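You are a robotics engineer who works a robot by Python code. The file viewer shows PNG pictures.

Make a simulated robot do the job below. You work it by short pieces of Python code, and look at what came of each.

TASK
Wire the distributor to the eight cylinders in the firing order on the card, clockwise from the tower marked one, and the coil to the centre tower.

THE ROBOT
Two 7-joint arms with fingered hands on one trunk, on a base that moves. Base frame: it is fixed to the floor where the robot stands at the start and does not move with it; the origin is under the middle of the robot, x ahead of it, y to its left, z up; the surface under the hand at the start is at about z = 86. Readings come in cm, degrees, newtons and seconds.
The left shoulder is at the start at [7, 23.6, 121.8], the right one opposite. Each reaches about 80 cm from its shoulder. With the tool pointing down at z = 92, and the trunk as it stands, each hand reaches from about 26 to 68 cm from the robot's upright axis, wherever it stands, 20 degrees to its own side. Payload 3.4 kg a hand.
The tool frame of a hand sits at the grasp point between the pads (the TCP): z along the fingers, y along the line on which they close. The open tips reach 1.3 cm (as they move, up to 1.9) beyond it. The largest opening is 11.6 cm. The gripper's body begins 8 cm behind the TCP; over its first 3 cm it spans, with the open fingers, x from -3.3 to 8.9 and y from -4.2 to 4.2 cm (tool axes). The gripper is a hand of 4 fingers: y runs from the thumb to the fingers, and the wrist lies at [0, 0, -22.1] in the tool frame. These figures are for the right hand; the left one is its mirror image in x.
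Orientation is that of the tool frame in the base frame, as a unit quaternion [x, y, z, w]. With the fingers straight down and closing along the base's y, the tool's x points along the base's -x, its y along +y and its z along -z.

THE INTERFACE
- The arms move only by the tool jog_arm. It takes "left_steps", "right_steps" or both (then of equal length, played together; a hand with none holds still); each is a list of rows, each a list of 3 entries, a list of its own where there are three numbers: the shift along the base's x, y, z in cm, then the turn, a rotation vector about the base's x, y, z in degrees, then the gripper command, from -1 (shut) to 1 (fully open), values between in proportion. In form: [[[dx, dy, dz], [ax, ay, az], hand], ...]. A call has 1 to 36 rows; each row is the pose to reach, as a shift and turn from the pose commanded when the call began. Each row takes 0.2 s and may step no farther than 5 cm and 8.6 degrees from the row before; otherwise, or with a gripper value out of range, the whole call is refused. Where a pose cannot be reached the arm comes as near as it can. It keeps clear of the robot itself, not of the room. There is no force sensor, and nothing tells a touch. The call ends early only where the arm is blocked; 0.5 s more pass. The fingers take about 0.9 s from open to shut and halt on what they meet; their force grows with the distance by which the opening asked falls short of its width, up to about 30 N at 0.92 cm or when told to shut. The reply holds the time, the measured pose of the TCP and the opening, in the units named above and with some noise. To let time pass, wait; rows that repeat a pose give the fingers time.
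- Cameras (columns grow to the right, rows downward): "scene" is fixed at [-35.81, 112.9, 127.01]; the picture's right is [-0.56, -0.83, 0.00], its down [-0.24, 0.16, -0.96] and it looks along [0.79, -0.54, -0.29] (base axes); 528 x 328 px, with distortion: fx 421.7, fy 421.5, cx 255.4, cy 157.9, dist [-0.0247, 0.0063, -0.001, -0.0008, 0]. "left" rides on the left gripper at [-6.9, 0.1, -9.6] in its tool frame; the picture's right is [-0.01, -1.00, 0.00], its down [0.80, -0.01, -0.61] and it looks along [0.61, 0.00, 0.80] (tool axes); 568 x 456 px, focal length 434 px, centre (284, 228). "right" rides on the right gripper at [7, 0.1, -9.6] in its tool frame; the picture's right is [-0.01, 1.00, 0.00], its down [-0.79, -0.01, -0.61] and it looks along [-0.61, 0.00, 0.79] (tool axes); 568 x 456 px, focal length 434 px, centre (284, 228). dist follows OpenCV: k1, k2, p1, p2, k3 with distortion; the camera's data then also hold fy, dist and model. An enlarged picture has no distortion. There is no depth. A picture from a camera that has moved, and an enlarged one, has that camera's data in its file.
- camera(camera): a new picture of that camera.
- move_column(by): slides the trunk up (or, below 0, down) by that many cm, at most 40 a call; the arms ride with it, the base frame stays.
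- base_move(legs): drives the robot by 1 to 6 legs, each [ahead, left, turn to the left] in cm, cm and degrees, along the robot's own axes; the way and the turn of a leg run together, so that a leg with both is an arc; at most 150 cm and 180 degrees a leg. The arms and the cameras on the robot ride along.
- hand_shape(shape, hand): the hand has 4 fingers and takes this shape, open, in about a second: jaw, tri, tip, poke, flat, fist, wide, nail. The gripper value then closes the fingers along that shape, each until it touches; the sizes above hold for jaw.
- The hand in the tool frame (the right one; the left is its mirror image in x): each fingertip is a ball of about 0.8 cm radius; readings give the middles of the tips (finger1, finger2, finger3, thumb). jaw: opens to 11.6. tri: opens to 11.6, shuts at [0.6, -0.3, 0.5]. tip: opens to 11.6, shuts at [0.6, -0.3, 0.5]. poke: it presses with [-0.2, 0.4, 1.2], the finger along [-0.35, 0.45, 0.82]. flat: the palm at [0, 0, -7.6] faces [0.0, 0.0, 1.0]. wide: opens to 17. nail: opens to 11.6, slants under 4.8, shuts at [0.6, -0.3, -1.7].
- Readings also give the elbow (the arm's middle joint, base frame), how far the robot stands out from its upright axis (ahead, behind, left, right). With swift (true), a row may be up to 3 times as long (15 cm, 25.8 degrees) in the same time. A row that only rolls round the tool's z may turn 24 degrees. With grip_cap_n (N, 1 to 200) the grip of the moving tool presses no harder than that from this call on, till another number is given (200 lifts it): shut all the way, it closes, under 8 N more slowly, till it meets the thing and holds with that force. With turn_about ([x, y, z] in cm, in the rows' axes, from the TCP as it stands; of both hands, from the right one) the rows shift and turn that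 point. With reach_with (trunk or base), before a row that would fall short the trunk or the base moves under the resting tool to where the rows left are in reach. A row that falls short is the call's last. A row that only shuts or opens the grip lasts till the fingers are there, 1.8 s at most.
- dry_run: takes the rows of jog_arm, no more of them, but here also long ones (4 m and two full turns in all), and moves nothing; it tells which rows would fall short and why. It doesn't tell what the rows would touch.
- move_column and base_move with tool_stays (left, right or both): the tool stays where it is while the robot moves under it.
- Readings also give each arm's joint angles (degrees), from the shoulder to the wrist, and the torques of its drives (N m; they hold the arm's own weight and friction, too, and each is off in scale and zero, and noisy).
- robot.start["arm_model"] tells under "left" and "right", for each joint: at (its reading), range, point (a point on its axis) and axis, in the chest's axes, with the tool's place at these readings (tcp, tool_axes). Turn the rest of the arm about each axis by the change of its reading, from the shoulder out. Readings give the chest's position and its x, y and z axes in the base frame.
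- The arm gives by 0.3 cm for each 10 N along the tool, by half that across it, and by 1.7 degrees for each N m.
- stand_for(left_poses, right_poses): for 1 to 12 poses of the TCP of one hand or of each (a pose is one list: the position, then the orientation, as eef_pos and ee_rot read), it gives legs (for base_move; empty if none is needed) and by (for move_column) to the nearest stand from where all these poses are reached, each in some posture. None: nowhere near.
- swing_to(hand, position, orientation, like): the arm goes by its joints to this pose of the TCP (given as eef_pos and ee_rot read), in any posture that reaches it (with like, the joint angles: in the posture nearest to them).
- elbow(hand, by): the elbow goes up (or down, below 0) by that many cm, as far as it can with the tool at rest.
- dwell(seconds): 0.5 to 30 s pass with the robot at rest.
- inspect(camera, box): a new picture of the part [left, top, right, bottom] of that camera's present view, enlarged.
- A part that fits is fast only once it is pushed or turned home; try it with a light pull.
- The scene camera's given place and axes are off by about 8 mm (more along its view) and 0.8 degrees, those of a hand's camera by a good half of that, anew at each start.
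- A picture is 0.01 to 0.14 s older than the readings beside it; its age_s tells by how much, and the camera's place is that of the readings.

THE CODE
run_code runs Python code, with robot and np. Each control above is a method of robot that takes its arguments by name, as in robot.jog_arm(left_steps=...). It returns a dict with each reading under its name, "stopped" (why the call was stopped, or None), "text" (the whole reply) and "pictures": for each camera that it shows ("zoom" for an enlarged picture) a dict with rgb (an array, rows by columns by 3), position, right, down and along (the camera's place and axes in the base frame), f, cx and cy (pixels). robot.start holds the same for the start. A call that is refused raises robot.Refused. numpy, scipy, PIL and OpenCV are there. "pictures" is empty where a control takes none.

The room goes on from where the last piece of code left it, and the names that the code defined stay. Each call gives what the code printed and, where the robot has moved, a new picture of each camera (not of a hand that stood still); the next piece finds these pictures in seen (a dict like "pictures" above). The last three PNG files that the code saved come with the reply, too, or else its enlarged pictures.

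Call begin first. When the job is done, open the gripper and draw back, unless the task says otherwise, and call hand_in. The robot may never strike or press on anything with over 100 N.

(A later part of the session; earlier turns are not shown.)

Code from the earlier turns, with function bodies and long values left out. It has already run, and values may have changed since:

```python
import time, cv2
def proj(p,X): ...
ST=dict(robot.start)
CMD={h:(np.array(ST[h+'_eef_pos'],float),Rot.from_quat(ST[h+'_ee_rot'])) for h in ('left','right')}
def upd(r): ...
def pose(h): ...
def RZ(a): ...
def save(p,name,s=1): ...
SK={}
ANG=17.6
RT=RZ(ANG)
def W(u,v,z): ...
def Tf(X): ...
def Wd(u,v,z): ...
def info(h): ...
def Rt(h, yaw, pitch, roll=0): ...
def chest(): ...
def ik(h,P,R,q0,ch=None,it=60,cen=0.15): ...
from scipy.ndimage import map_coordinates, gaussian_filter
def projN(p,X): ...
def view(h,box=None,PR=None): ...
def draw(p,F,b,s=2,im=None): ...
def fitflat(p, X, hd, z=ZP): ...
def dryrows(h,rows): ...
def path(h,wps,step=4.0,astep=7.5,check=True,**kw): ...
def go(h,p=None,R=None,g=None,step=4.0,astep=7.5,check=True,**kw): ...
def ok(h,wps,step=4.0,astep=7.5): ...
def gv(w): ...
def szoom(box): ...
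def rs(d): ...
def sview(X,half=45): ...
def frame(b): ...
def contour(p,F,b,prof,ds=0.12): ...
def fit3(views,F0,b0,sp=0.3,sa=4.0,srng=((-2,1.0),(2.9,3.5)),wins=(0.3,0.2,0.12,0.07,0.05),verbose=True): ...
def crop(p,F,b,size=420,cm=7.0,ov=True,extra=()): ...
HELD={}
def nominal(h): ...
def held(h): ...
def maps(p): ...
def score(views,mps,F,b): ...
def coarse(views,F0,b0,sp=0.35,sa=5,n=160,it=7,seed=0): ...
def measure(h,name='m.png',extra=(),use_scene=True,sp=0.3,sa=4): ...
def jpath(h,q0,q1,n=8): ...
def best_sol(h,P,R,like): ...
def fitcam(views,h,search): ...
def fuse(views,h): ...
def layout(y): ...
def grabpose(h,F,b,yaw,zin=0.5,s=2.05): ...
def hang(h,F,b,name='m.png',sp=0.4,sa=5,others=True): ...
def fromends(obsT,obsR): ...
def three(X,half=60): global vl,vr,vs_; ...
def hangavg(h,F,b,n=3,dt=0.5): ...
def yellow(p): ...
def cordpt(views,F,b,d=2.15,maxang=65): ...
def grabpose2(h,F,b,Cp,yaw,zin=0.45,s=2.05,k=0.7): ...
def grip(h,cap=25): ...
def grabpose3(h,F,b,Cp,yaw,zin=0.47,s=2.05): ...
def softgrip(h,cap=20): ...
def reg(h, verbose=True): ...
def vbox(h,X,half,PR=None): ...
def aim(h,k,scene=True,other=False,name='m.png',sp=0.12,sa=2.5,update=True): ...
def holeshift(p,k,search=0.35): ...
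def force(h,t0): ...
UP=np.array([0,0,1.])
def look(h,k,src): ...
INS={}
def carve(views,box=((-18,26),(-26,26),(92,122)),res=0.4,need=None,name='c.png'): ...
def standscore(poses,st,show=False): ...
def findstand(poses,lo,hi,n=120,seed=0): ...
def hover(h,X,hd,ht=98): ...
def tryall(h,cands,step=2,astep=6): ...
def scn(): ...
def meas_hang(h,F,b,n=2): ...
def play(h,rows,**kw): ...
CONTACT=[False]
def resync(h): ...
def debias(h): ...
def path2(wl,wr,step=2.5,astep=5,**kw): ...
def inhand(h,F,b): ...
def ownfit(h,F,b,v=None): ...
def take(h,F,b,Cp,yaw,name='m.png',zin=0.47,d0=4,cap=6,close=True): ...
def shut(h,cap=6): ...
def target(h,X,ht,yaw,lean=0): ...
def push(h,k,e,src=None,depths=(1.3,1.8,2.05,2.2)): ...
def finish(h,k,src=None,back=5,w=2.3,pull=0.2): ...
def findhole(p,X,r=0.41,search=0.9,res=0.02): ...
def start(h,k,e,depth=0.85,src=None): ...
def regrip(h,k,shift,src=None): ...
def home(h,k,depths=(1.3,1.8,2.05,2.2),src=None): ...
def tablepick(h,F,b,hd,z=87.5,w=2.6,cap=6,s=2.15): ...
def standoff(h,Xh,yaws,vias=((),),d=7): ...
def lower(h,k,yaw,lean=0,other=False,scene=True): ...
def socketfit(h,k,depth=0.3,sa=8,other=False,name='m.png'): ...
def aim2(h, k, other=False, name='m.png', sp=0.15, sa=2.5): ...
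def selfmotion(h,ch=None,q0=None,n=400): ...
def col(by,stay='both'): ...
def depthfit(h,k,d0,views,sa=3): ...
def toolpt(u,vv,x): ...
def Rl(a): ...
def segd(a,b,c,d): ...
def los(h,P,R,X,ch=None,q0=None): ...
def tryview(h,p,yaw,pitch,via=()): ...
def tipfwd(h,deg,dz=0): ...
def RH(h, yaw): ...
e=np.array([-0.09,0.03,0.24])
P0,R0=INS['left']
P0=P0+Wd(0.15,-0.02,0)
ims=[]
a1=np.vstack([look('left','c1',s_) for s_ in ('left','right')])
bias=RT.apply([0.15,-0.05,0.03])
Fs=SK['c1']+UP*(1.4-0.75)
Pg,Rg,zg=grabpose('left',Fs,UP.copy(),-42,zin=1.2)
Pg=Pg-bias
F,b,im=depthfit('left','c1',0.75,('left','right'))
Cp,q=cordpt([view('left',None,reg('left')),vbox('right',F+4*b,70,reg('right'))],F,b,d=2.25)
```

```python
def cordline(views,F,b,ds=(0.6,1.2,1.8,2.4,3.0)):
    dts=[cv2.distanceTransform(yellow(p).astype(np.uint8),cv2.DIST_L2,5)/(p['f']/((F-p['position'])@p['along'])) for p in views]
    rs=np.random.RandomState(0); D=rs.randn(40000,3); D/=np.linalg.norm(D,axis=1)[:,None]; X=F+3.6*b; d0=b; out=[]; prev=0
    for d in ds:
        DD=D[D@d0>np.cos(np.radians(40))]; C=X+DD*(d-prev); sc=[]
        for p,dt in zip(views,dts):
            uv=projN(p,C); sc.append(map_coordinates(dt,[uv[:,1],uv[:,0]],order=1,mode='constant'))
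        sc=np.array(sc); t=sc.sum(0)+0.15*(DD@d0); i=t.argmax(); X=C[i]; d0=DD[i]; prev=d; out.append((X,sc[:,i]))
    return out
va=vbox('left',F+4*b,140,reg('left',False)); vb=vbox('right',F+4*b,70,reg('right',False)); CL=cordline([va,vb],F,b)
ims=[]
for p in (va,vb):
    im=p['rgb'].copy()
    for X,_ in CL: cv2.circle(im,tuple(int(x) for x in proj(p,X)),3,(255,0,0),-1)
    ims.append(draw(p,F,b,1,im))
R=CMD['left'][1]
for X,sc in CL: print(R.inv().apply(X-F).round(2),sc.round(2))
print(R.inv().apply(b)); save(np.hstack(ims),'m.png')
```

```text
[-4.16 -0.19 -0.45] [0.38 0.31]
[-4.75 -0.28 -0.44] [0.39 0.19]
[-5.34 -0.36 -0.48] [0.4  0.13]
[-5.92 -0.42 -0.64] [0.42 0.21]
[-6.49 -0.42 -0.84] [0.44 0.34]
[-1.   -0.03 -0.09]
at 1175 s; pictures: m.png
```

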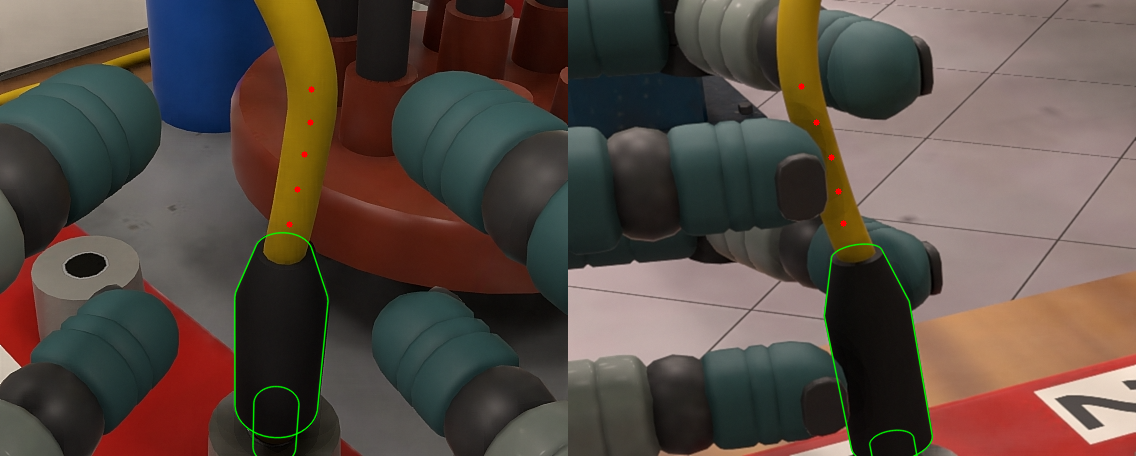

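```python
R=CMD['left'][1]; G=F+1.3*b; Cq=F+R.apply([-5.08,-0.32,-0.78]); bb=(Cq-G)/np.linalg.norm(Cq-G)
Pg,Rg,zg=grabpose('left',G-2.05*bb,bb,-42,zin=0.33); Pg=Pg-RT.apply([0.18,-0.05,-0.03]); print(Tf(Pg),RT.inv().apply(zg),ok('left',[(Pg,Rg)]))
path('left',[(Pg,Rg,gv(2.5))],step=0.4,astep=3)
va=vbox('left',F+2*b,140,reg('left')); vb=vbox('right',F+3*b,70,reg('right',False)); F1,b1,v=ownfit('left',F,b); Pc,Rc=CMD['left']; print('own',Rc.inv().apply(F1+1.3*b1-Pc),Rc.inv().apply(b1))
save(np.hstack([va['rgb'],vb['rgb']]),'m.png')
```

```text
[-8.01 15.72 97.63] [ 0.72 -0.67  0.17] (True, 'every row is in reach')
left reg ['c2'] [ 0.01 -0.06  0.07] [-0.   -0.01 -0.01] res 0.1
own [1.69 0.02 0.08] [-1.    0.04  0.06]
at 1176 s; pictures: scene, left, m.png
```

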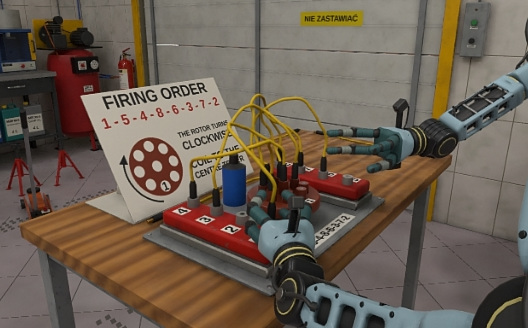

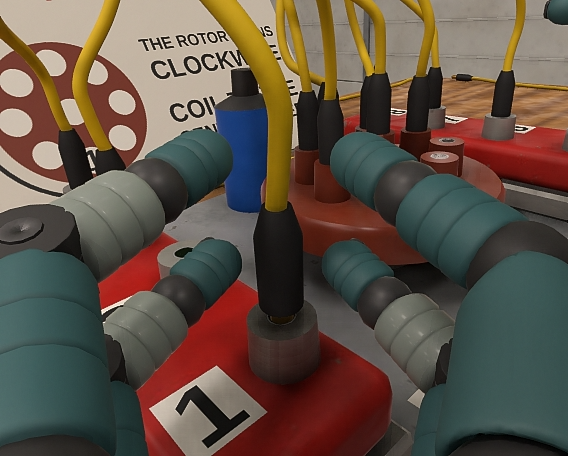

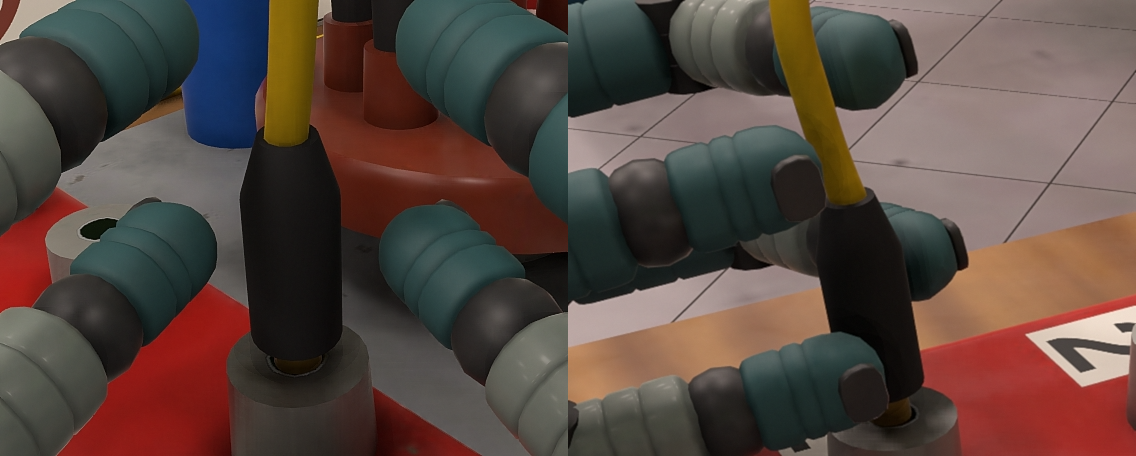

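```python
go('left',g=gv(1.9)); a=grip('left',6); P,R=CMD['left']; HELD['left']=(R.inv().apply(F-P),R.inv().apply(b)); t0=np.array(ST['left_joint torques'])
go('left',P+b*0.5,R,step=0.25,check=False); print(force('left',t0).round(1)); go('left',P+b*3,R,step=0.4); grip('left',6)
F,b=held('left'); vs=[vbox('left',F+0.8*b,120,reg('left')),vbox('right',F+0.5*b,60,reg('right'))]
F,b,sc=coarse(vs,F,b,0.25,5); F,b=fit3(vs,F,b,wins=(0.1,0.07,0.05),verbose=False); P,R=CMD['left']; HELD['left']=(R.inv().apply(F-P),R.inv().apply(b)); print(R.inv().apply(F+1.3*b-P),R.inv().apply(b))
save(np.hstack([crop(v,F,b,cm=9) for v in vs]),'m.png')
```

```text
gap plug 2.75 gap cord 1.88 mid 0.05
[ 0.5 -1.3  0.2]
gap plug 2.75 gap cord 1.88 mid 0.05
left reg ['c1'] [0.18 0.04 0.07] [ 0.01 -0.02  0.  ] res 0.1
right reg ['SE', 'S', 'SW', 'c2'] [ 0.04 -0.28 -0.04] [-0.01 -0.01 -0.1 ] res 0.4
[1.95 0.16 0.48] [-0.99  0.03  0.12]
at 1181 s; pictures: scene, left, m.png
```

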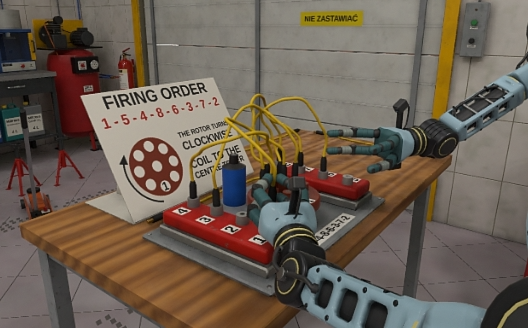

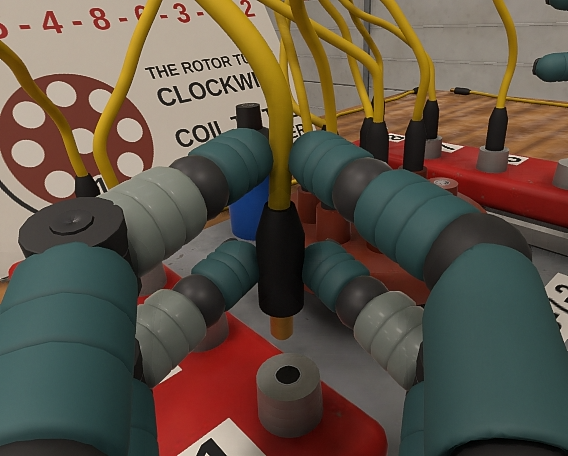

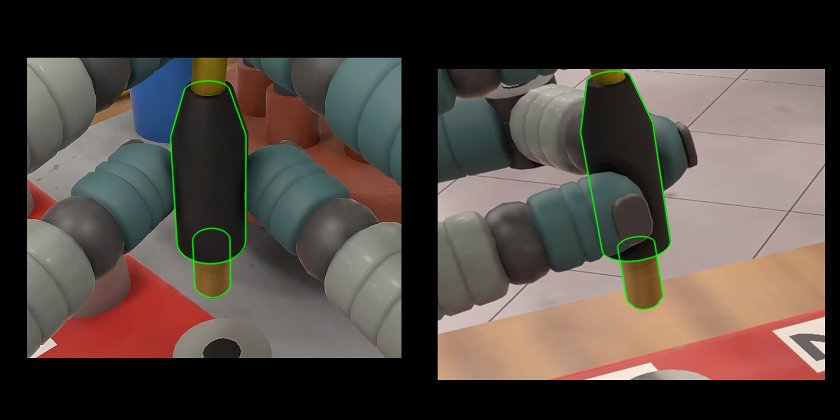

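```python
def RHl(h,yaw,lean): return target(h,SK['C'],0,yaw,lean)[1]
poses=[('left','coil',*target('left',SK['coil'],-2,-110,3)),('left','coilup',*target('left',SK['coil'],6,-110,3)),('left','top',W(14,4,120),RHl('left',-95,8)),('left','mid',W(6,11,121),RHl('left',-65,8)),('right','view',W(-10,3,106),Rt('right',-5,92))]
best=findstand(poses,[-52,35,116,-75],[-34,62,136,-30],n=150)
print(np.hypot(best[0]+14.5,best[1]-33))
```

```text
[-34.  55. 116. -56.] 24.9
   left coil [ 48.   7.  -5.  47.  99. -55.   2.] 0.0 22 [  4.08  45.99 100.23]
   left coilup [ 52.  11. -10.  57.  96. -52.  18.] 0.0 32 [  5.83  46.36 101.64]
   left top [ 54.  26. -23.  88.  65. -41.  73.] 0.0 49 [ 10.34  50.68 103.38]
   left mid [ 38.   5. -25. 122.  -8. -71. 111.] 0.0 22 [ 0.96 47.76 96.32]
   right view [ 16.  25. -11. 110.  84. -39.  46.] 0.0 34 [-53.84  22.25  92.81]
29.639122324920535
at 1181 s; pictures: none, as the robot has not moved
```

```python
for st in [(-30,64,120,-80),(-28,65,122,-85),(-33,62,120,-72)]:
    poses[-1]=('right','view',W(-10,16,104),Rt('right',-35,92)); print(st,standscore(poses,st,True))
w=tryall('right',[[(W(-16,-10,108),Rt('right',30,90),gv(4)),(W(-12,-24,112),Rt('right',-5,85))]],step=3); path('right',w,step=3); info('right')
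wl=[(W(-8.5,15.5,111),Rt('left',-42,92)),(W(-6,14,117),Rt('left',-40,85)),(W(-3,12,119.5),Rt('left',-38,82))]
print(ok('left',wl,step=1.5)); path('left',wl,step=1,astep=2); grip('left',6); info('left')
```

```text
left coil [ 32.  17.  15.  61.  96. -51.   3.] 0.0 36 [ 5.79 47.14 99.61]
   left coilup [ 33.  24.   8.  71.  94. -47.  21.] 0.0 46 [  8.54  47.74 100.98]
   left top [ 31.  40.  -1. 100.  54. -39.  82.] 0.0 44 [ 13.7   51.28 103.5 ]
   left mid [ 24.   7.  -9. 128. -21. -68. 108.] 0.0 16 [-0.45 48.31 96.49]
   right view [ 11.   5. -41. 109.  13. -22.  89.] 0.0 28 [-51.38  45.85  93.52]
(-30, 64, 120, -80) 19.25914412452698
   left coil [ 56.  60. -81.  65.  47.  35. 121.] 0.0 40 [ 19.23  48.56 113.43]
   left coilup [ 26.  25.  13.  76.  94. -45.  20.] 0.0 48 [  9.37  48.24 101.35]
   left top [ 22.  40.   6. 105.  50. -38.  84.] 0.0 39 [ 14.56  51.57 103.84]
   left mid [ 18.   7.  -6. 131. -26. -66. 109.] 0.0 13 [-0.21 49.25 97.2 ]
   right view [ 14.   6. -44. 103.  24. -17.  81.] 0.0 29 [-51.11  47.36  95.97]
(-28, 65, 122, -85) 16.426327602368374
   left coil [ 43.  14.  11.  46.  96. -55.  -3.] 0.0 21 [  4.25  45.99 102.57]
   left coilup [ 43.  19.   4.  59.  94. -51.  14.] 0.0 34 [  6.    46.81 103.18]
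   left top [ 40.  37. -12.  92.  61. -37.  75.] 0.0 52 [ 11.6   51.95 104.97]
   left mid [ 27.   7. -13. 124. -16. -65. 108.] 0.0 20 [-1.32 49.42 97.21]
   right view [  4.   3. -37. 114.  -0. -23.  95.] 0.0 26 [-52.11  44.37  92.81]
(-33, 62, 120, -72) 23.049386817601107
0 every row is in reach
right tcp [-11.9  -24.19 112.  ] x [ 0.09 -0.01  1.  ] z [ 0.99 -0.09 -0.09] open 3.89 J [23.1, 68.5, -58.6, 135.9, 143.3, 58.3, 5.4] elb [-53.43 -45.19 119.46] chest z 130.26
(True, 'every row is in reach')
gap plug 2.66 gap cord 1.88 mid 0.01
left tcp [ -3.    11.84 119.51] x [-0.11  0.08 -0.99] z [ 0.78 -0.61 -0.14] open 0.28 J [9.7, 61.1, -19.6, 133.2, 20.7, -28.6, 131.9] elb [-38.85  49.12 116.76] chest z 130.21
at 1193 s; pictures: scene, right, left
```

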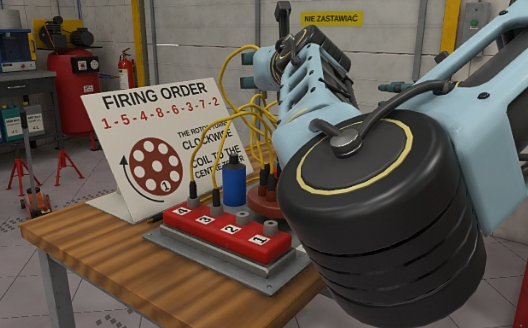

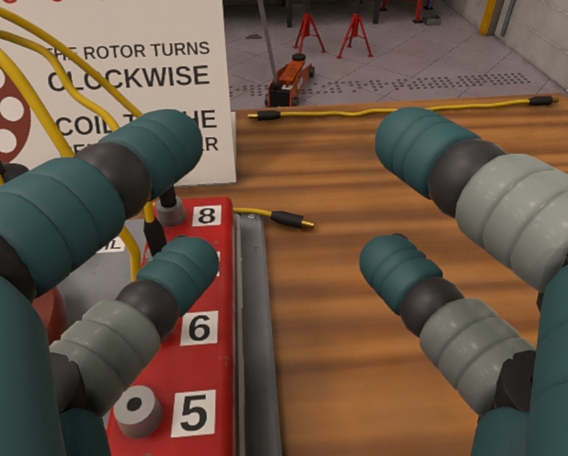

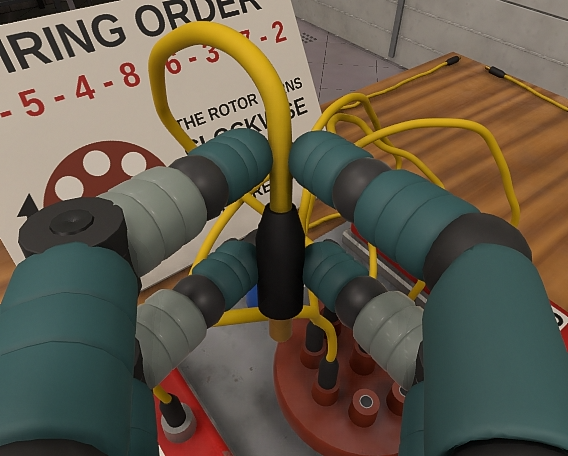

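```python
def base_arc(u,v,hd,**kw):
    x,y,h=ST['robot x, y, heading']; P=W(u,v,0); d=RZ(-h).apply([P[0]-x,P[1]-y,0]); t=(ANG+hd-h+180)%360-180; th=np.radians(t)
    d=RZ(-t/2).apply(d)*((th/2)/np.sin(th/2) if abs(th)>1e-3 else 1)
    r=upd(robot.base_move(legs=[[float(d[0]),float(d[1]),float(t)]],**kw)); resync('left'); resync('right')
    x,y,h=ST['robot x, y, heading']; print('base',Tf([x,y,0])[:2],round(h-ANG,1),r.get('stopped')); return r
col(-8,stay='left')
base_arc(-61,27,-29,tool_stays='left'); info('left'); info('right'); grip('left',6)
```

```text
chest 122.43 []
base [-61.18  27.02] -28.7 None
left tcp [ -2.92  12.07 119.47] x [-0.11  0.09 -0.99] z [ 0.78 -0.61 -0.14] open 0.27 J [37.3, 39.6, -32.9, 129.5, 6.2, -66.2, 136.2] elb [-22.68  51.24 106.59] chest z 122.54
right tcp [-26.64 -15.54 103.92] x [ 0.08 -0.04  1.  ] z [ 0.91 -0.41 -0.09] open 3.89 J [22.9, 68.3, -58.9, 135.7, 142.7, 58.4, 5.6] elb [-72.7  -21.62 111.58] chest z 122.54
gap plug 2.57 gap cord 1.88 mid 0.06
at 1200 s; pictures: scene, right
```

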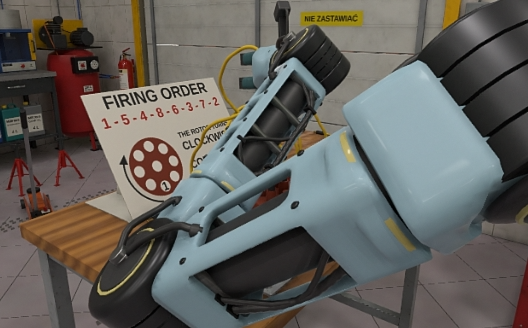

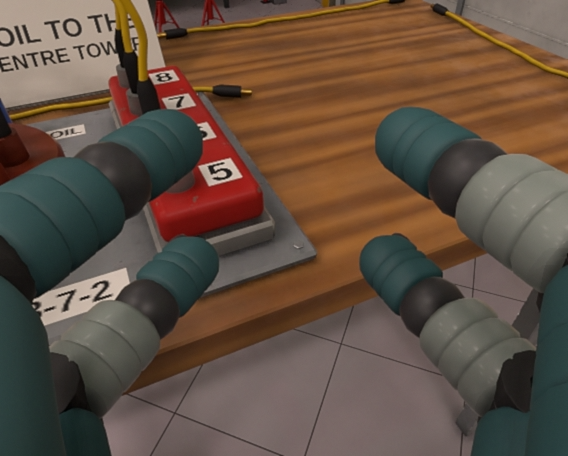

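```python
def chk(h,s=1.3):
    F1,b1,v=ownfit(h,*held(h)); P,R=CMD[h]; print('own',R.inv().apply(F1+s*b1-P),R.inv().apply(b1)); grip(h,6)
chk('left')
path('left',[(W(1,10,119.5),Rt('left',-58,81))],step=0.8,astep=2); chk('left')
base_arc(-53,47,-50,tool_stays='left'); info('left'); info('right'); chk('left')
```

```text
own [ 1.77 -0.    0.03] [-0.99  0.    0.13]
gap plug 2.57 gap cord 1.88 mid 0.06
own [ 1.76 -0.02 -0.03] [-0.99  0.    0.16]
gap plug 2.57 gap cord 1.88 mid 0.06
base [-52.61  47.32] -49.9 None
left tcp [  1.27  10.51 119.46] x [-0.08  0.13 -0.99] z [ 0.52 -0.84 -0.16] open 0.28 J [41.0, 39.5, -31.5, 119.2, 11.6, -60.1, 132.4] elb [ -7.33  55.44 107.29] chest z 122.42
right tcp [-35.87  -4.77 103.91] x [ 0.06 -0.07  1.  ] z [ 0.7  -0.71 -0.09] open 3.89 J [22.9, 68.3, -58.8, 135.8, 142.8, 58.4, 5.6] elb [-81.27   6.05 111.58] chest z 122.42
own [ 1.73 -0.01 -0.09] [-0.99  0.    0.16]
gap plug 2.57 gap cord 1.88 mid 0.06
at 1209 s; pictures: scene, right, left, 2821_zoom.png, 2827_zoom.png, 2831_zoom.png
```

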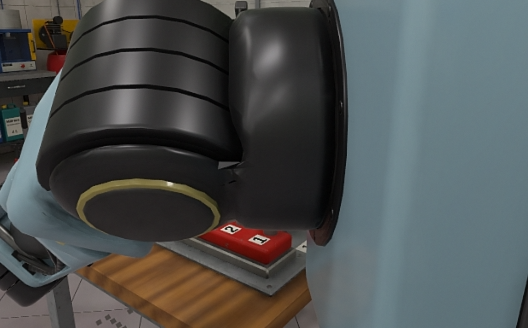

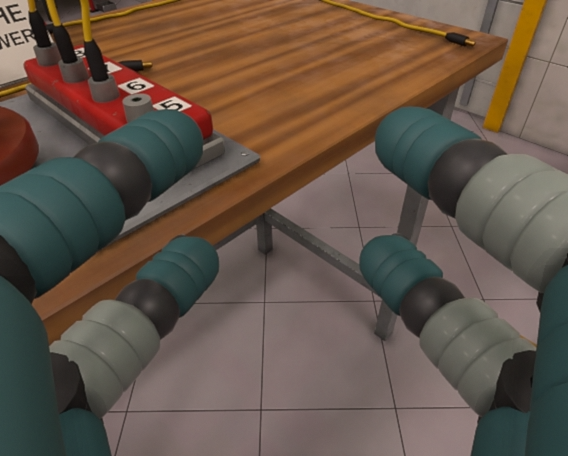

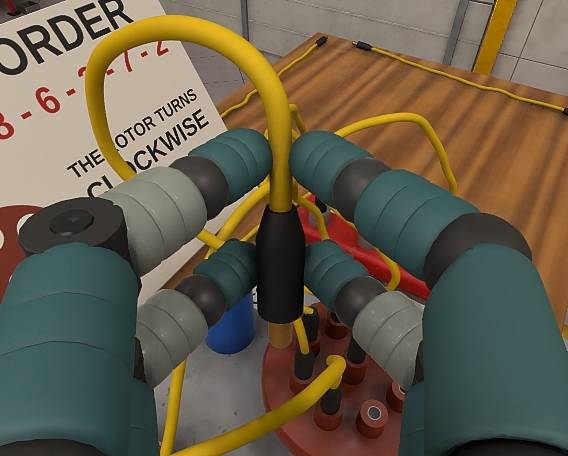

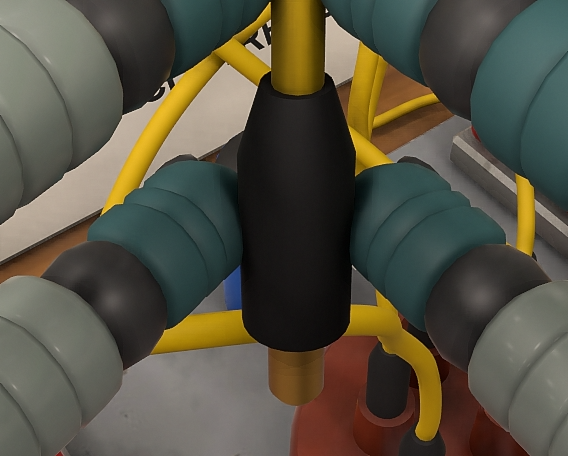

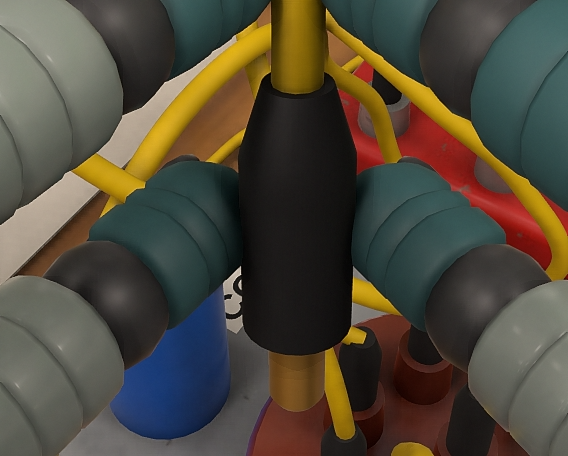

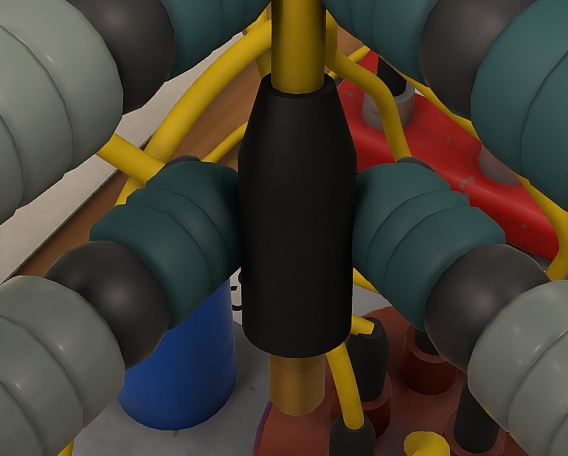

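```python
path('left',[(W(7,9,119.5),Rt('left',-80,81))],step=0.8,astep=2); chk('left'); a=view('left')
base_arc(-42,58,-64,tool_stays='left'); base_arc(-31,63.5,-78,tool_stays='left'); info('left'); info('right'); chk('left'); save(a,'m.png')
```

```text
own [ 1.71  0.01 -0.21] [-0.98 -0.    0.19]
gap plug 2.57 gap cord 1.88 mid 0.06
base [-42.16  58.21] -64.2 None
base [-31.77  63.11] -77.7 None
left tcp [  6.48   8.65 119.68] x [-0.03  0.16 -0.99] z [ 0.16 -0.97 -0.16] open 0.27 J [32.7, 51.6, -22.2, 124.2, 15.5, -58.2, 135.9] elb [ 16.24  53.59 109.02] chest z 122.42
right tcp [-40.81   9.11 103.88] x [ 0.02 -0.09  1.  ] z [ 0.29 -0.95 -0.09] open 3.89 J [22.9, 68.3, -58.9, 135.7, 142.7, 58.4, 5.7] elb [-75.59  40.18 111.75] chest z 122.42
own [ 1.67  0.01 -0.33] [-0.98 -0.    0.22]
gap plug 2.4 gap cord 1.88 mid 0.14
at 1220 s; pictures: scene, right, left, m.png
```

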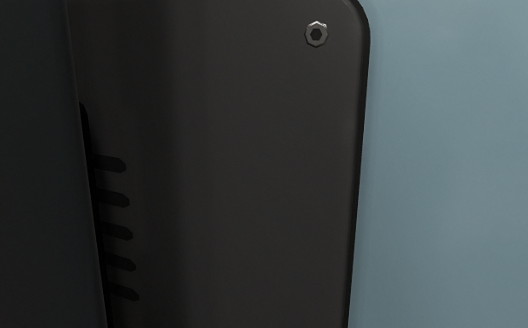

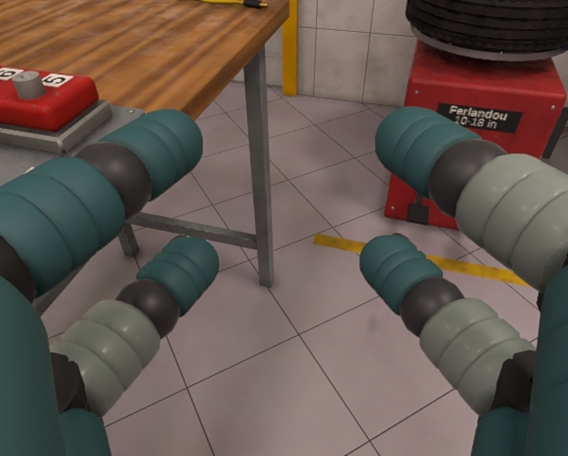

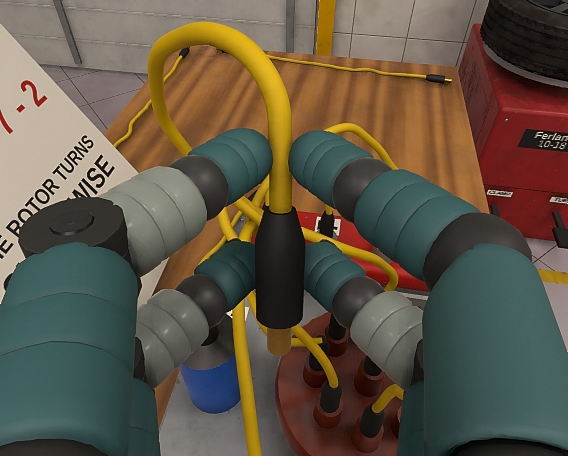

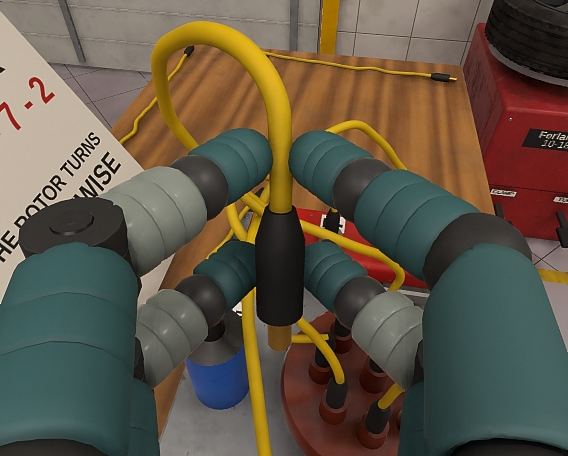

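```python
wl=[(W(14,7,118),Rt('left',-98,80)),(W(16.3,5,112),Rt('left',-107,82)),(W(16.3,4,108),Rt('left',-110,86))]
print(ok('left',wl+[(W(14.6,0.5,101),Rt('left',-110,100))],step=1.5))
path('left',wl[:1],step=0.8,astep=2); a=view('left'); path('left',wl[1:],step=0.8,astep=2); chk('left'); info('left'); save(a,'m.png')
```

```text
(True, 'every row is in reach')
own [ 1.6  -0.02 -0.47] [-0.97  0.01  0.24]
gap plug 2.56 gap cord 2.04 mid 0.06
left tcp [ 16.52   4.26 107.82] x [ 0.02  0.07 -1.  ] z [-0.34 -0.94 -0.07] open 0.01 J [28.2, 47.7, -14.5, 76.0, 120.2, -35.1, 20.3] elb [ 15.26  54.33 107.16] chest z 122.45
at 1226 s; pictures: scene, left, m.png
```

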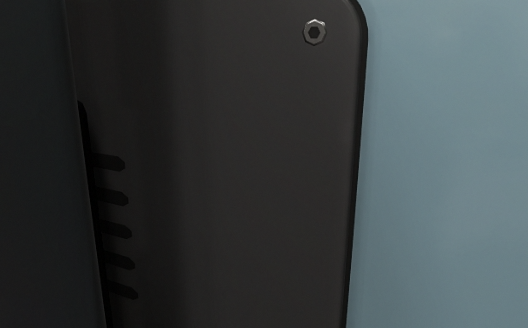

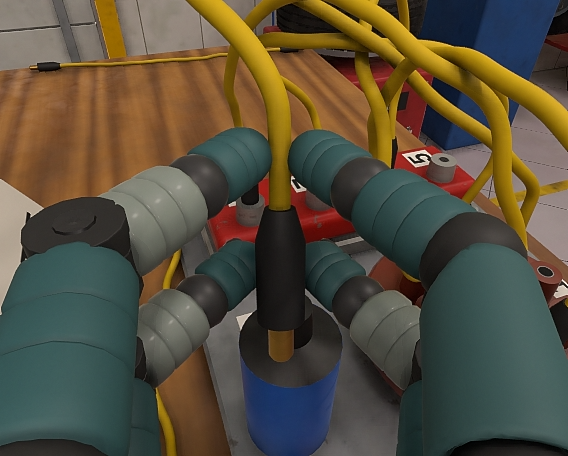

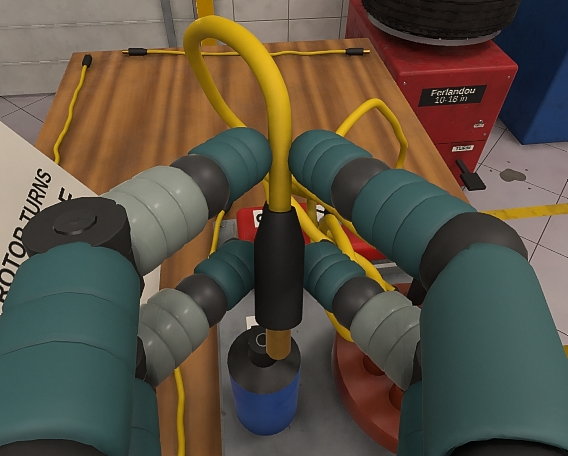

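```python
P,R=W(-22,14,108),Rt('right',-45,90)
q,e_,m,pts=ik('right',P,R,[15,10,-40,105,15,-25,90],chest(),it=60,cen=0.2); print(q.round(0),e_,m); print(jpath('right',ST['right_joint angles'],q,6).round(1))
print(ok('right',[(P,R),(W(-10,17,103),Rt('right',-36,90))]))
```

```text
[ -3.  12. -27. 129.   9. -30.  92.] 1.6552046405819708e-14 15.139003729768689
[[-41.    9.3 104.    0.3  -1.   -0.1   0.   -0.1   1. ]
 [-32.5  12.5 110.8   0.5  -0.8   0.2  -0.2   0.1   1. ]
 [-26.8  17.3 115.5   0.7  -0.6   0.4  -0.4   0.2   0.9]
 [-22.8  21.1 117.2   0.8  -0.4   0.5  -0.4   0.2   0.9]
 [-20.1  21.8 116.    0.8  -0.4   0.4  -0.3   0.2   0.9]
 [-19.4  19.  112.8   0.8  -0.5   0.2  -0.2   0.2   1. ]
 [-22.   14.  108.    0.7  -0.7   0.    0.    0.    1. ]]
(True, 'every row is in reach')
at 1226 s; pictures: scene
```

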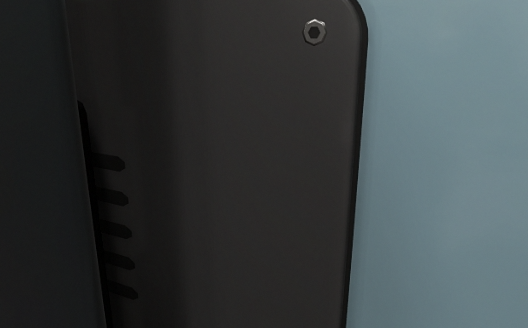

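```python
path('right',[(P,R,1),(W(-10,17,103),Rt('right',-36,90))],step=2.5,astep=5); info('right')
F,b=held('left'); z=vbox('right',SK['coil']+[0,0,2],70); save(z,'m.png'); chk('left')
```

```text
right tcp [-10.04  16.93 103.21] x [-0.  0.  1.] z [ 0.81 -0.59  0.  ] open 11.62 J [35.5, 24.7, -72.6, 110.1, 140.5, 33.3, -11.4] elb [-58.39  33.86 101.76] chest z 122.53
own [ 1.59 -0.02 -0.5 ] [-0.98  0.01  0.22]
gap plug 2.56 gap cord 2.04 mid 0.06
at 1231 s; pictures: scene, right, m.png
```

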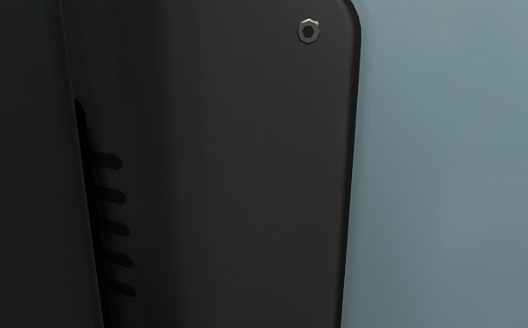

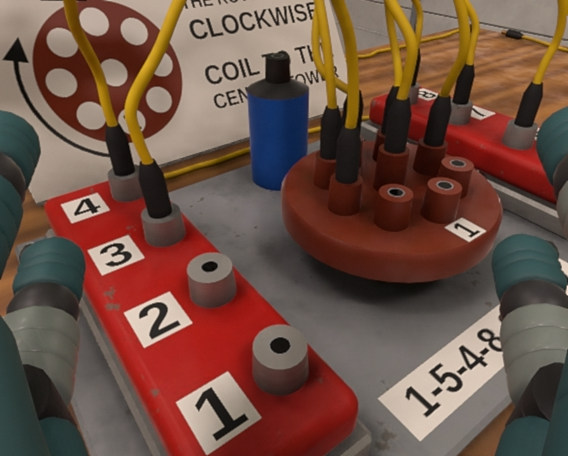

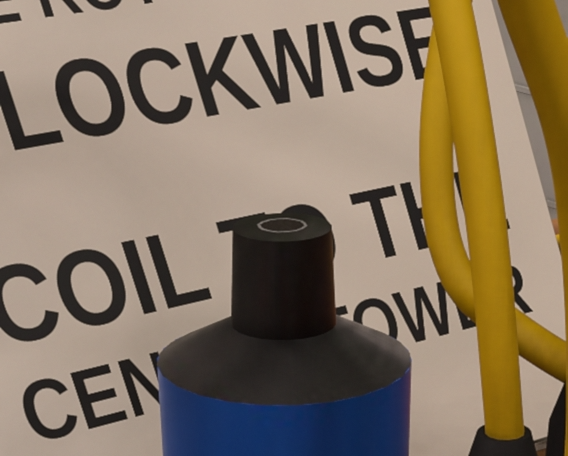

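```python
go('right',W(-9,16.5,104),Rt('right',-36,100),step=1.5,astep=4)
bl=np.array([-0.975,0.01,0.22]); bl/=np.linalg.norm(bl); HELD['left']=(np.array([1.8,0.0,-0.26])-1.3*bl,bl)
Pt,Rtg=target('left',SK['coil'],2.8,-108,5); print(Tf(Pt),RT.inv().apply(Rtg.apply([0,0,1])),ok('left',[(Pt,Rtg),(Pt-[0,0,5],Rtg)],step=1))
path('left',[(Pt,Rtg)],step=0.6,astep=2); e,F,b=aim('left','coil',other=True,scene=False,sp=0.3,sa=5); grip('left',6)
```

```text
[ 14.34  -0.21 106.23] [-0.31 -0.94  0.13] (True, 'every row is in reach')
left reg ['coil'] [ 0.18 -0.1   0.03] [-0.01 -0.02 -0.  ] res 0.1
right reg ['SE', 'S', 'SW', 'c1', 'c2'] [-0.03 -0.01  0.06] [-0.09 -0.01  0.12] res 0.5
left coil score 8.6 tip-hole [0.25 0.15 2.82] tilt [ -3.18 -10.58] inhand [1.12 0.22 0.04]
gap plug 2.38 gap cord 2.04 mid -0.03
at 1235 s; pictures: scene, right, left, m.png
```

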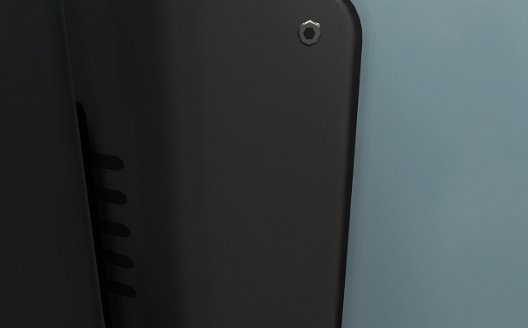

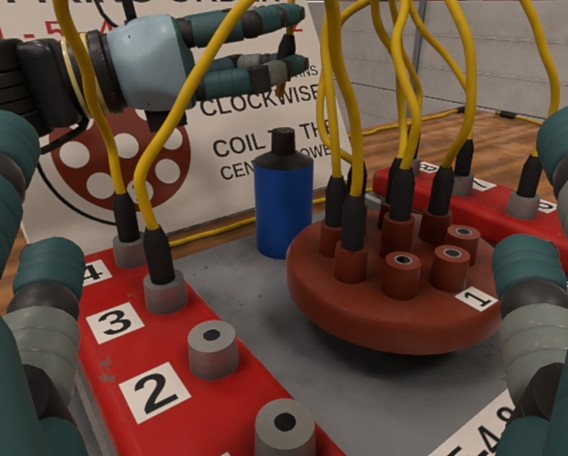

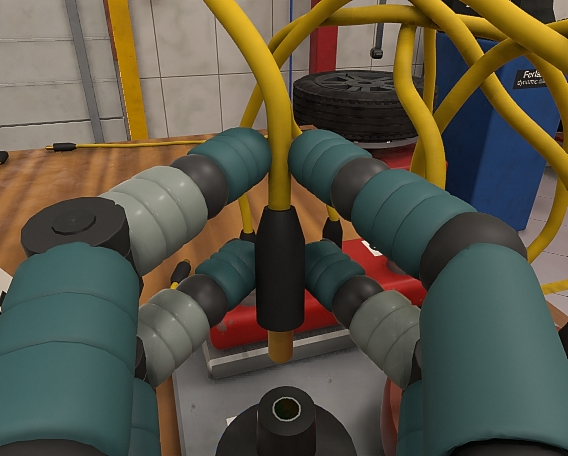

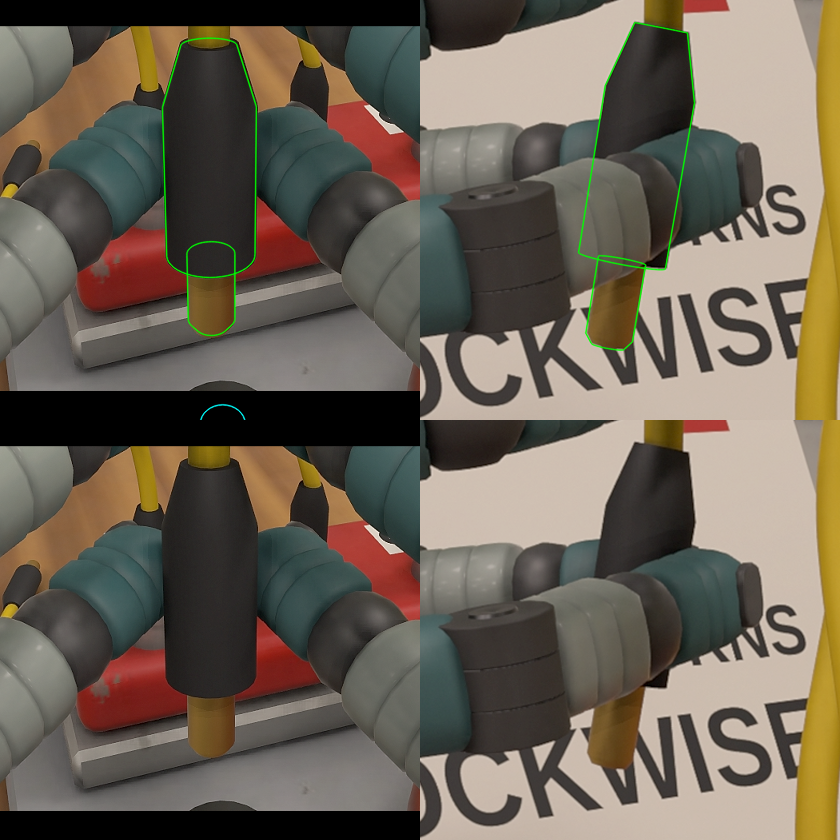

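```python
Pt,Rtg=target('left',SK['coil'],1.3,-108,4); print(RT.inv().apply(Rtg.apply([0,0,1])),ok('left',[(Pt,Rtg),(Pt-[0,0,3],Rtg)],step=1))
path('left',[(Pt,Rtg)],step=0.5,astep=1.5); aim('left','coil',other=True,scene=False,sp=0.15,sa=3)
path('left',[target('left',SK['coil'],0.35,-108,4)],step=0.5,astep=1.5); e,F,b=aim('left','coil',other=True,scene=False); grip('left',6); info('left')
```

```text
[-0.3  -0.92  0.26] (True, 'every row is in reach')
left reg ['coil'] [ 0.17 -0.08  0.03] [-0.   -0.02  0.  ] res 0.1
right reg ['SE', 'S', 'SW', 'c1', 'c2'] [-0.04 -0.01  0.07] [-0.07 -0.01  0.14] res 0.7
left coil score 8.0 tip-hole [0.   0.05 1.32] tilt [-1.44 -4.05] inhand [1.1  0.2  0.01]
left reg ['coil'] [ 0.19 -0.08  0.03] [-0.   -0.01  0.  ] res 0.1
right reg ['SE', 'S', 'SW', 'c1', 'c2'] [-0.02  0.01  0.07] [-0.1  -0.01  0.12] res 0.5
left coil score 7.6 tip-hole [ 0.02 -0.02  0.29] tilt [-1.26 -4.37] inhand [1.17 0.23 0.04]
gap plug 2.27 gap cord 2.04 mid 0.02
left tcp [ 14.35   0.04 103.7 ] x [-0.07 -0.25 -0.97] z [-0.3  -0.92  0.25] open 0.01 J [33.3, 21.2, 1.9, 50.7, 130.3, -48.0, -19.8] elb [  6.19  47.12 102.87] chest z 122.5
at 1238 s; pictures: scene, left, m.png
```

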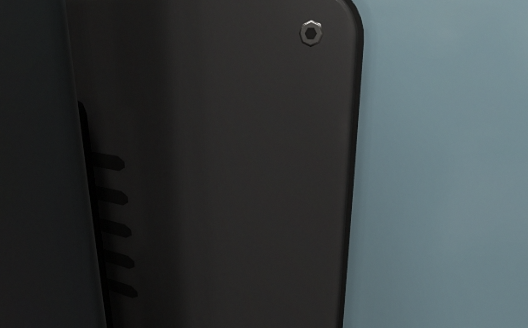

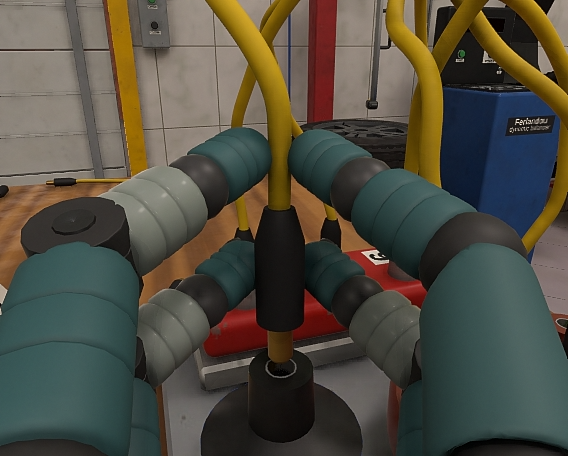

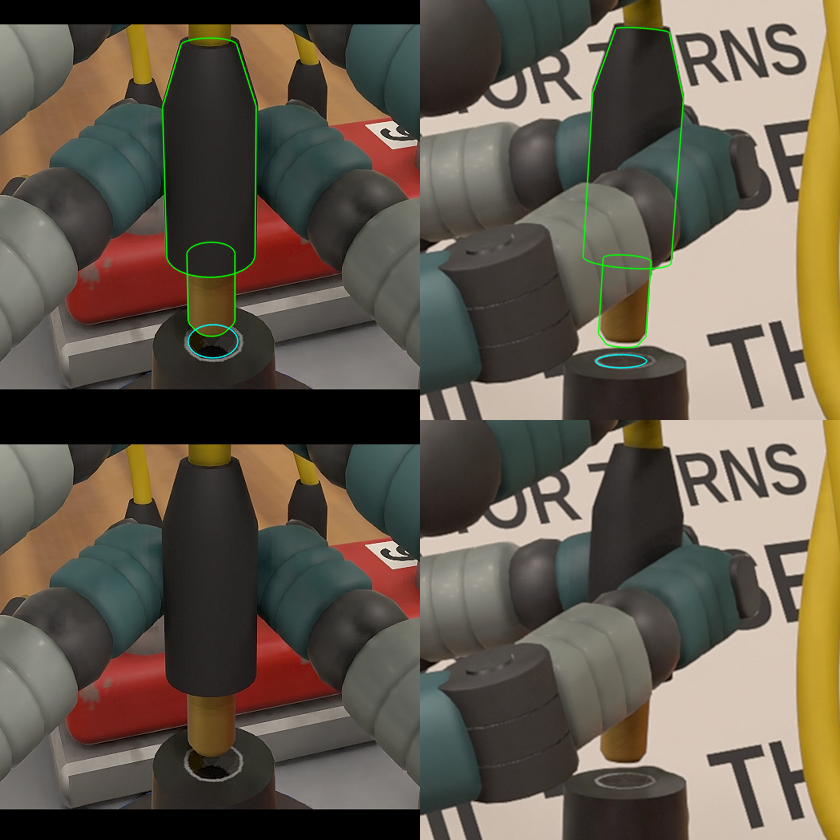

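```python
CONTACT[0]=True; P,R0=CMD['left']; zb=R0.apply([0,0,-1.]); zb[2]=0; zb/=np.linalg.norm(zb)
P0=P-RT.apply([0.02,0.0,0.32]); go('left',P0+[0,0,0.2],R0,check=False); t0=np.array(ST['left_joint torques']); INS['leftt0']=t0; ims=[]
for dz,bk in ((0.35,0),(0.45,0.25),(0.7,0.38),(0.95,0.45)):
    go('left',P0+zb*bk-[0,0,dz],R0,step=0.15,check=False); f=force('left',t0); print(dz,bk,f.round(1)); ims.append(np.vstack([look('left','coil',s_) for s_ in ('left','right')]))
    if f[2]>8: break
INS['left']=(P0+zb*bk,R0); save(np.hstack(ims),'m.png'); print(np.array(ST['left_fingertips']))
```

```text
0.35 0 [-0.7 -1.3  0.8]
0.45 0.25 [-0.6 -2.1  2.8]
0.7 0.38 [-1.1 -4.6  5.3]
0.95 0.45 [-1.9 -4.2  3.9]
[[-1.83  0.92  0.58]
 [ 1.93  1.14  0.56]
 [ 1.84 -1.12  0.45]
 [-1.82 -1.07  0.61]]
at 1242 s; pictures: scene, left, m.png
```

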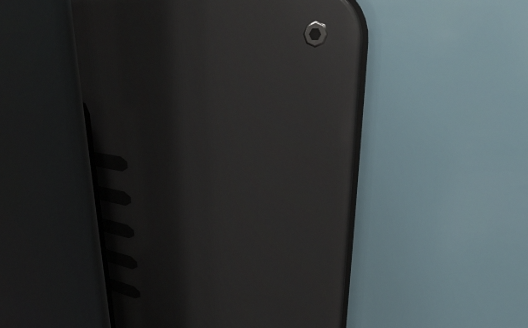

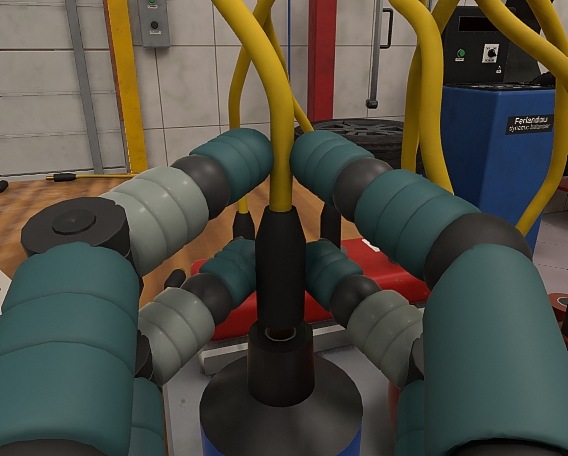

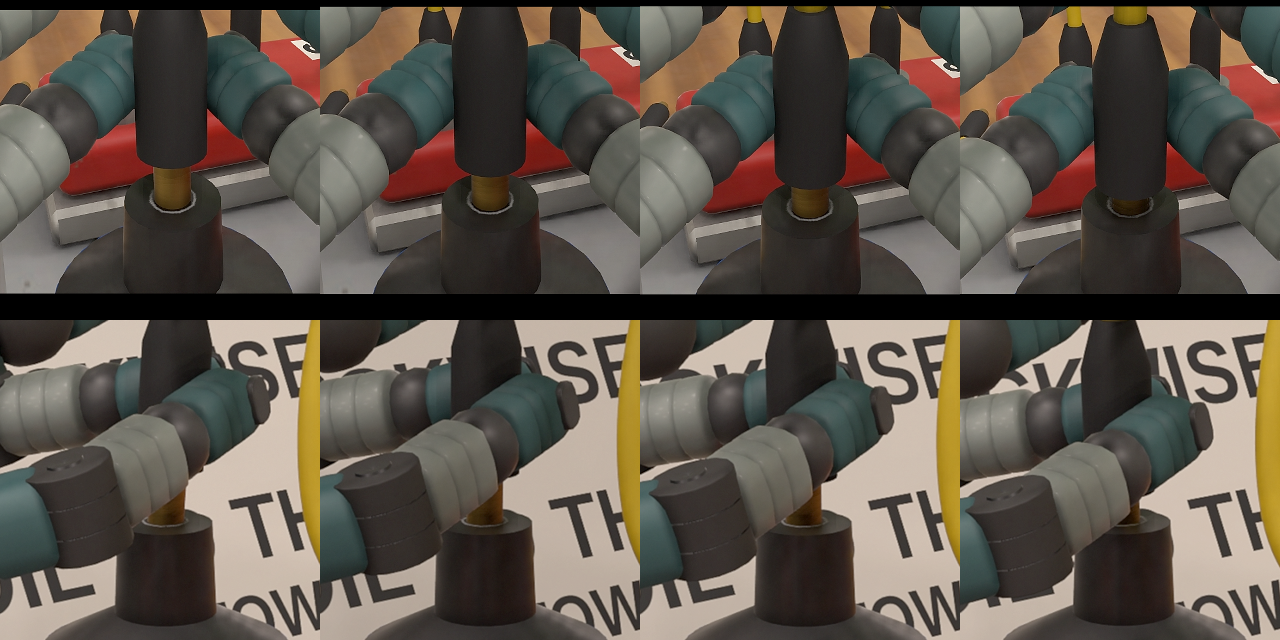

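```python
F,b,im0=depthfit('left','coil',0.8,('left','right'))
P0,R0=INS['left']; go('left',CMD['left'][0]+[0,0,0.1]-zb*0.1,check=False); go('left',g=gv(2.5)); CONTACT[0]=False
Fs=SK['coil']+UP*(1.4-0.78); Pg,Rg,zg=grabpose('left',Fs,UP.copy(),-108,zin=0.45,s=1.9); Pg=Pg-RT.apply([0.18,-0.08,0.03])
path('left',[(Pg,Rg)],step=0.4,astep=3)
F,b,im=depthfit('left','coil',0.78,('left','right')); save(np.hstack([im0,im]),'m.png')
```

```text
depth 1.04 xy [-0.16  0.19] tilt [-0.23 -1.88] inhand [1.24 0.01 0.12]
depth 0.69 xy [-0.2   0.16] tilt [1.34 3.44] inhand [ 1.63 -0.04  0.25]
at 1245 s; pictures: scene, left, m.png
```

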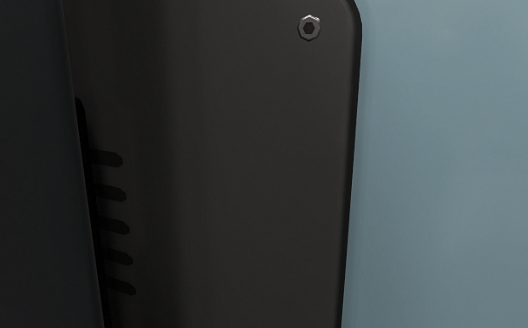

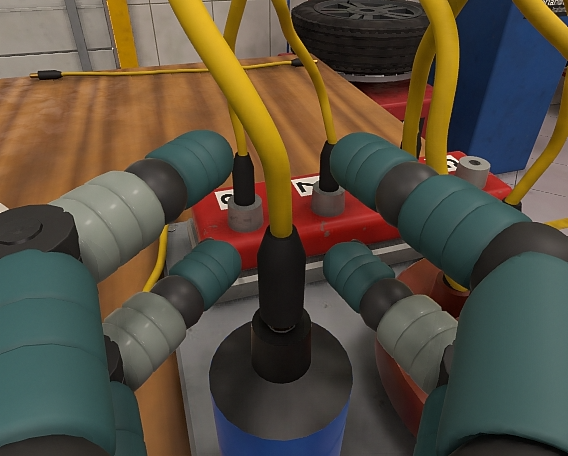

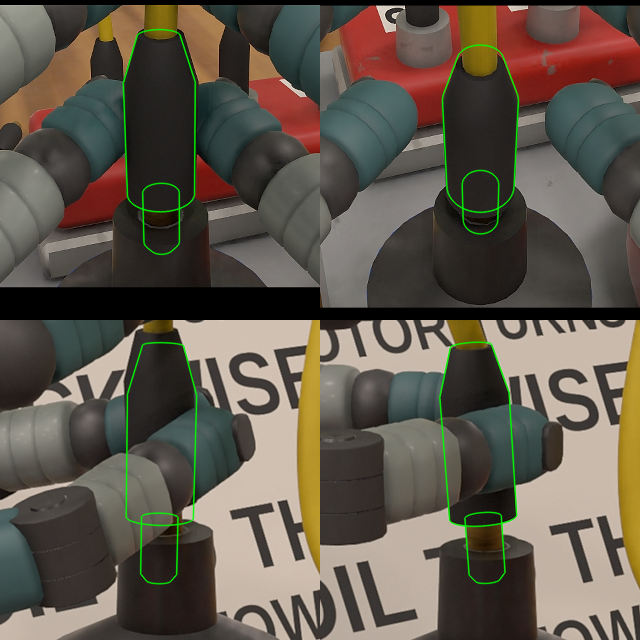

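```python
zf=CMD['left'][1].apply([0,0,1.]); go('left',CMD['left'][0]-zf*0.15+[0,0,0.1],check=False); INS['leftt0']=np.array(ST['left_joint torques'])
go('left',g=gv(1.9)); a=grip('left',6)
go('left',CMD['left'][0]+zf*0.13,check=False); INS['left']=(CMD['left'][0]+[0,0,0.72],CMD['left'][1])
if a: home('left','coil',depths=(1.25,1.75,2.05,2.2),src=('left','right'))
```

```text
gap plug 2.51 gap cord 1.4 mid -0.01
1.25 [0.09 0.03 0.35] [0.4 2.2 9.1]
1.75 [ 0.09 -0.02  0.94] [ 1.4  0.5 16.7]
! left err [ 0.08 -0.03  0.97] 0.9
2.05 [ 0.08 -0.03  0.97] [ 2.2  1.1 22.3]
! left err [ 0.01 -0.06  1.12] 0.9
2.2 [ 0.01 -0.06  1.12] [ 2.2  0.8 24. ]
at 1252 s; pictures: scene, left, m.png
```

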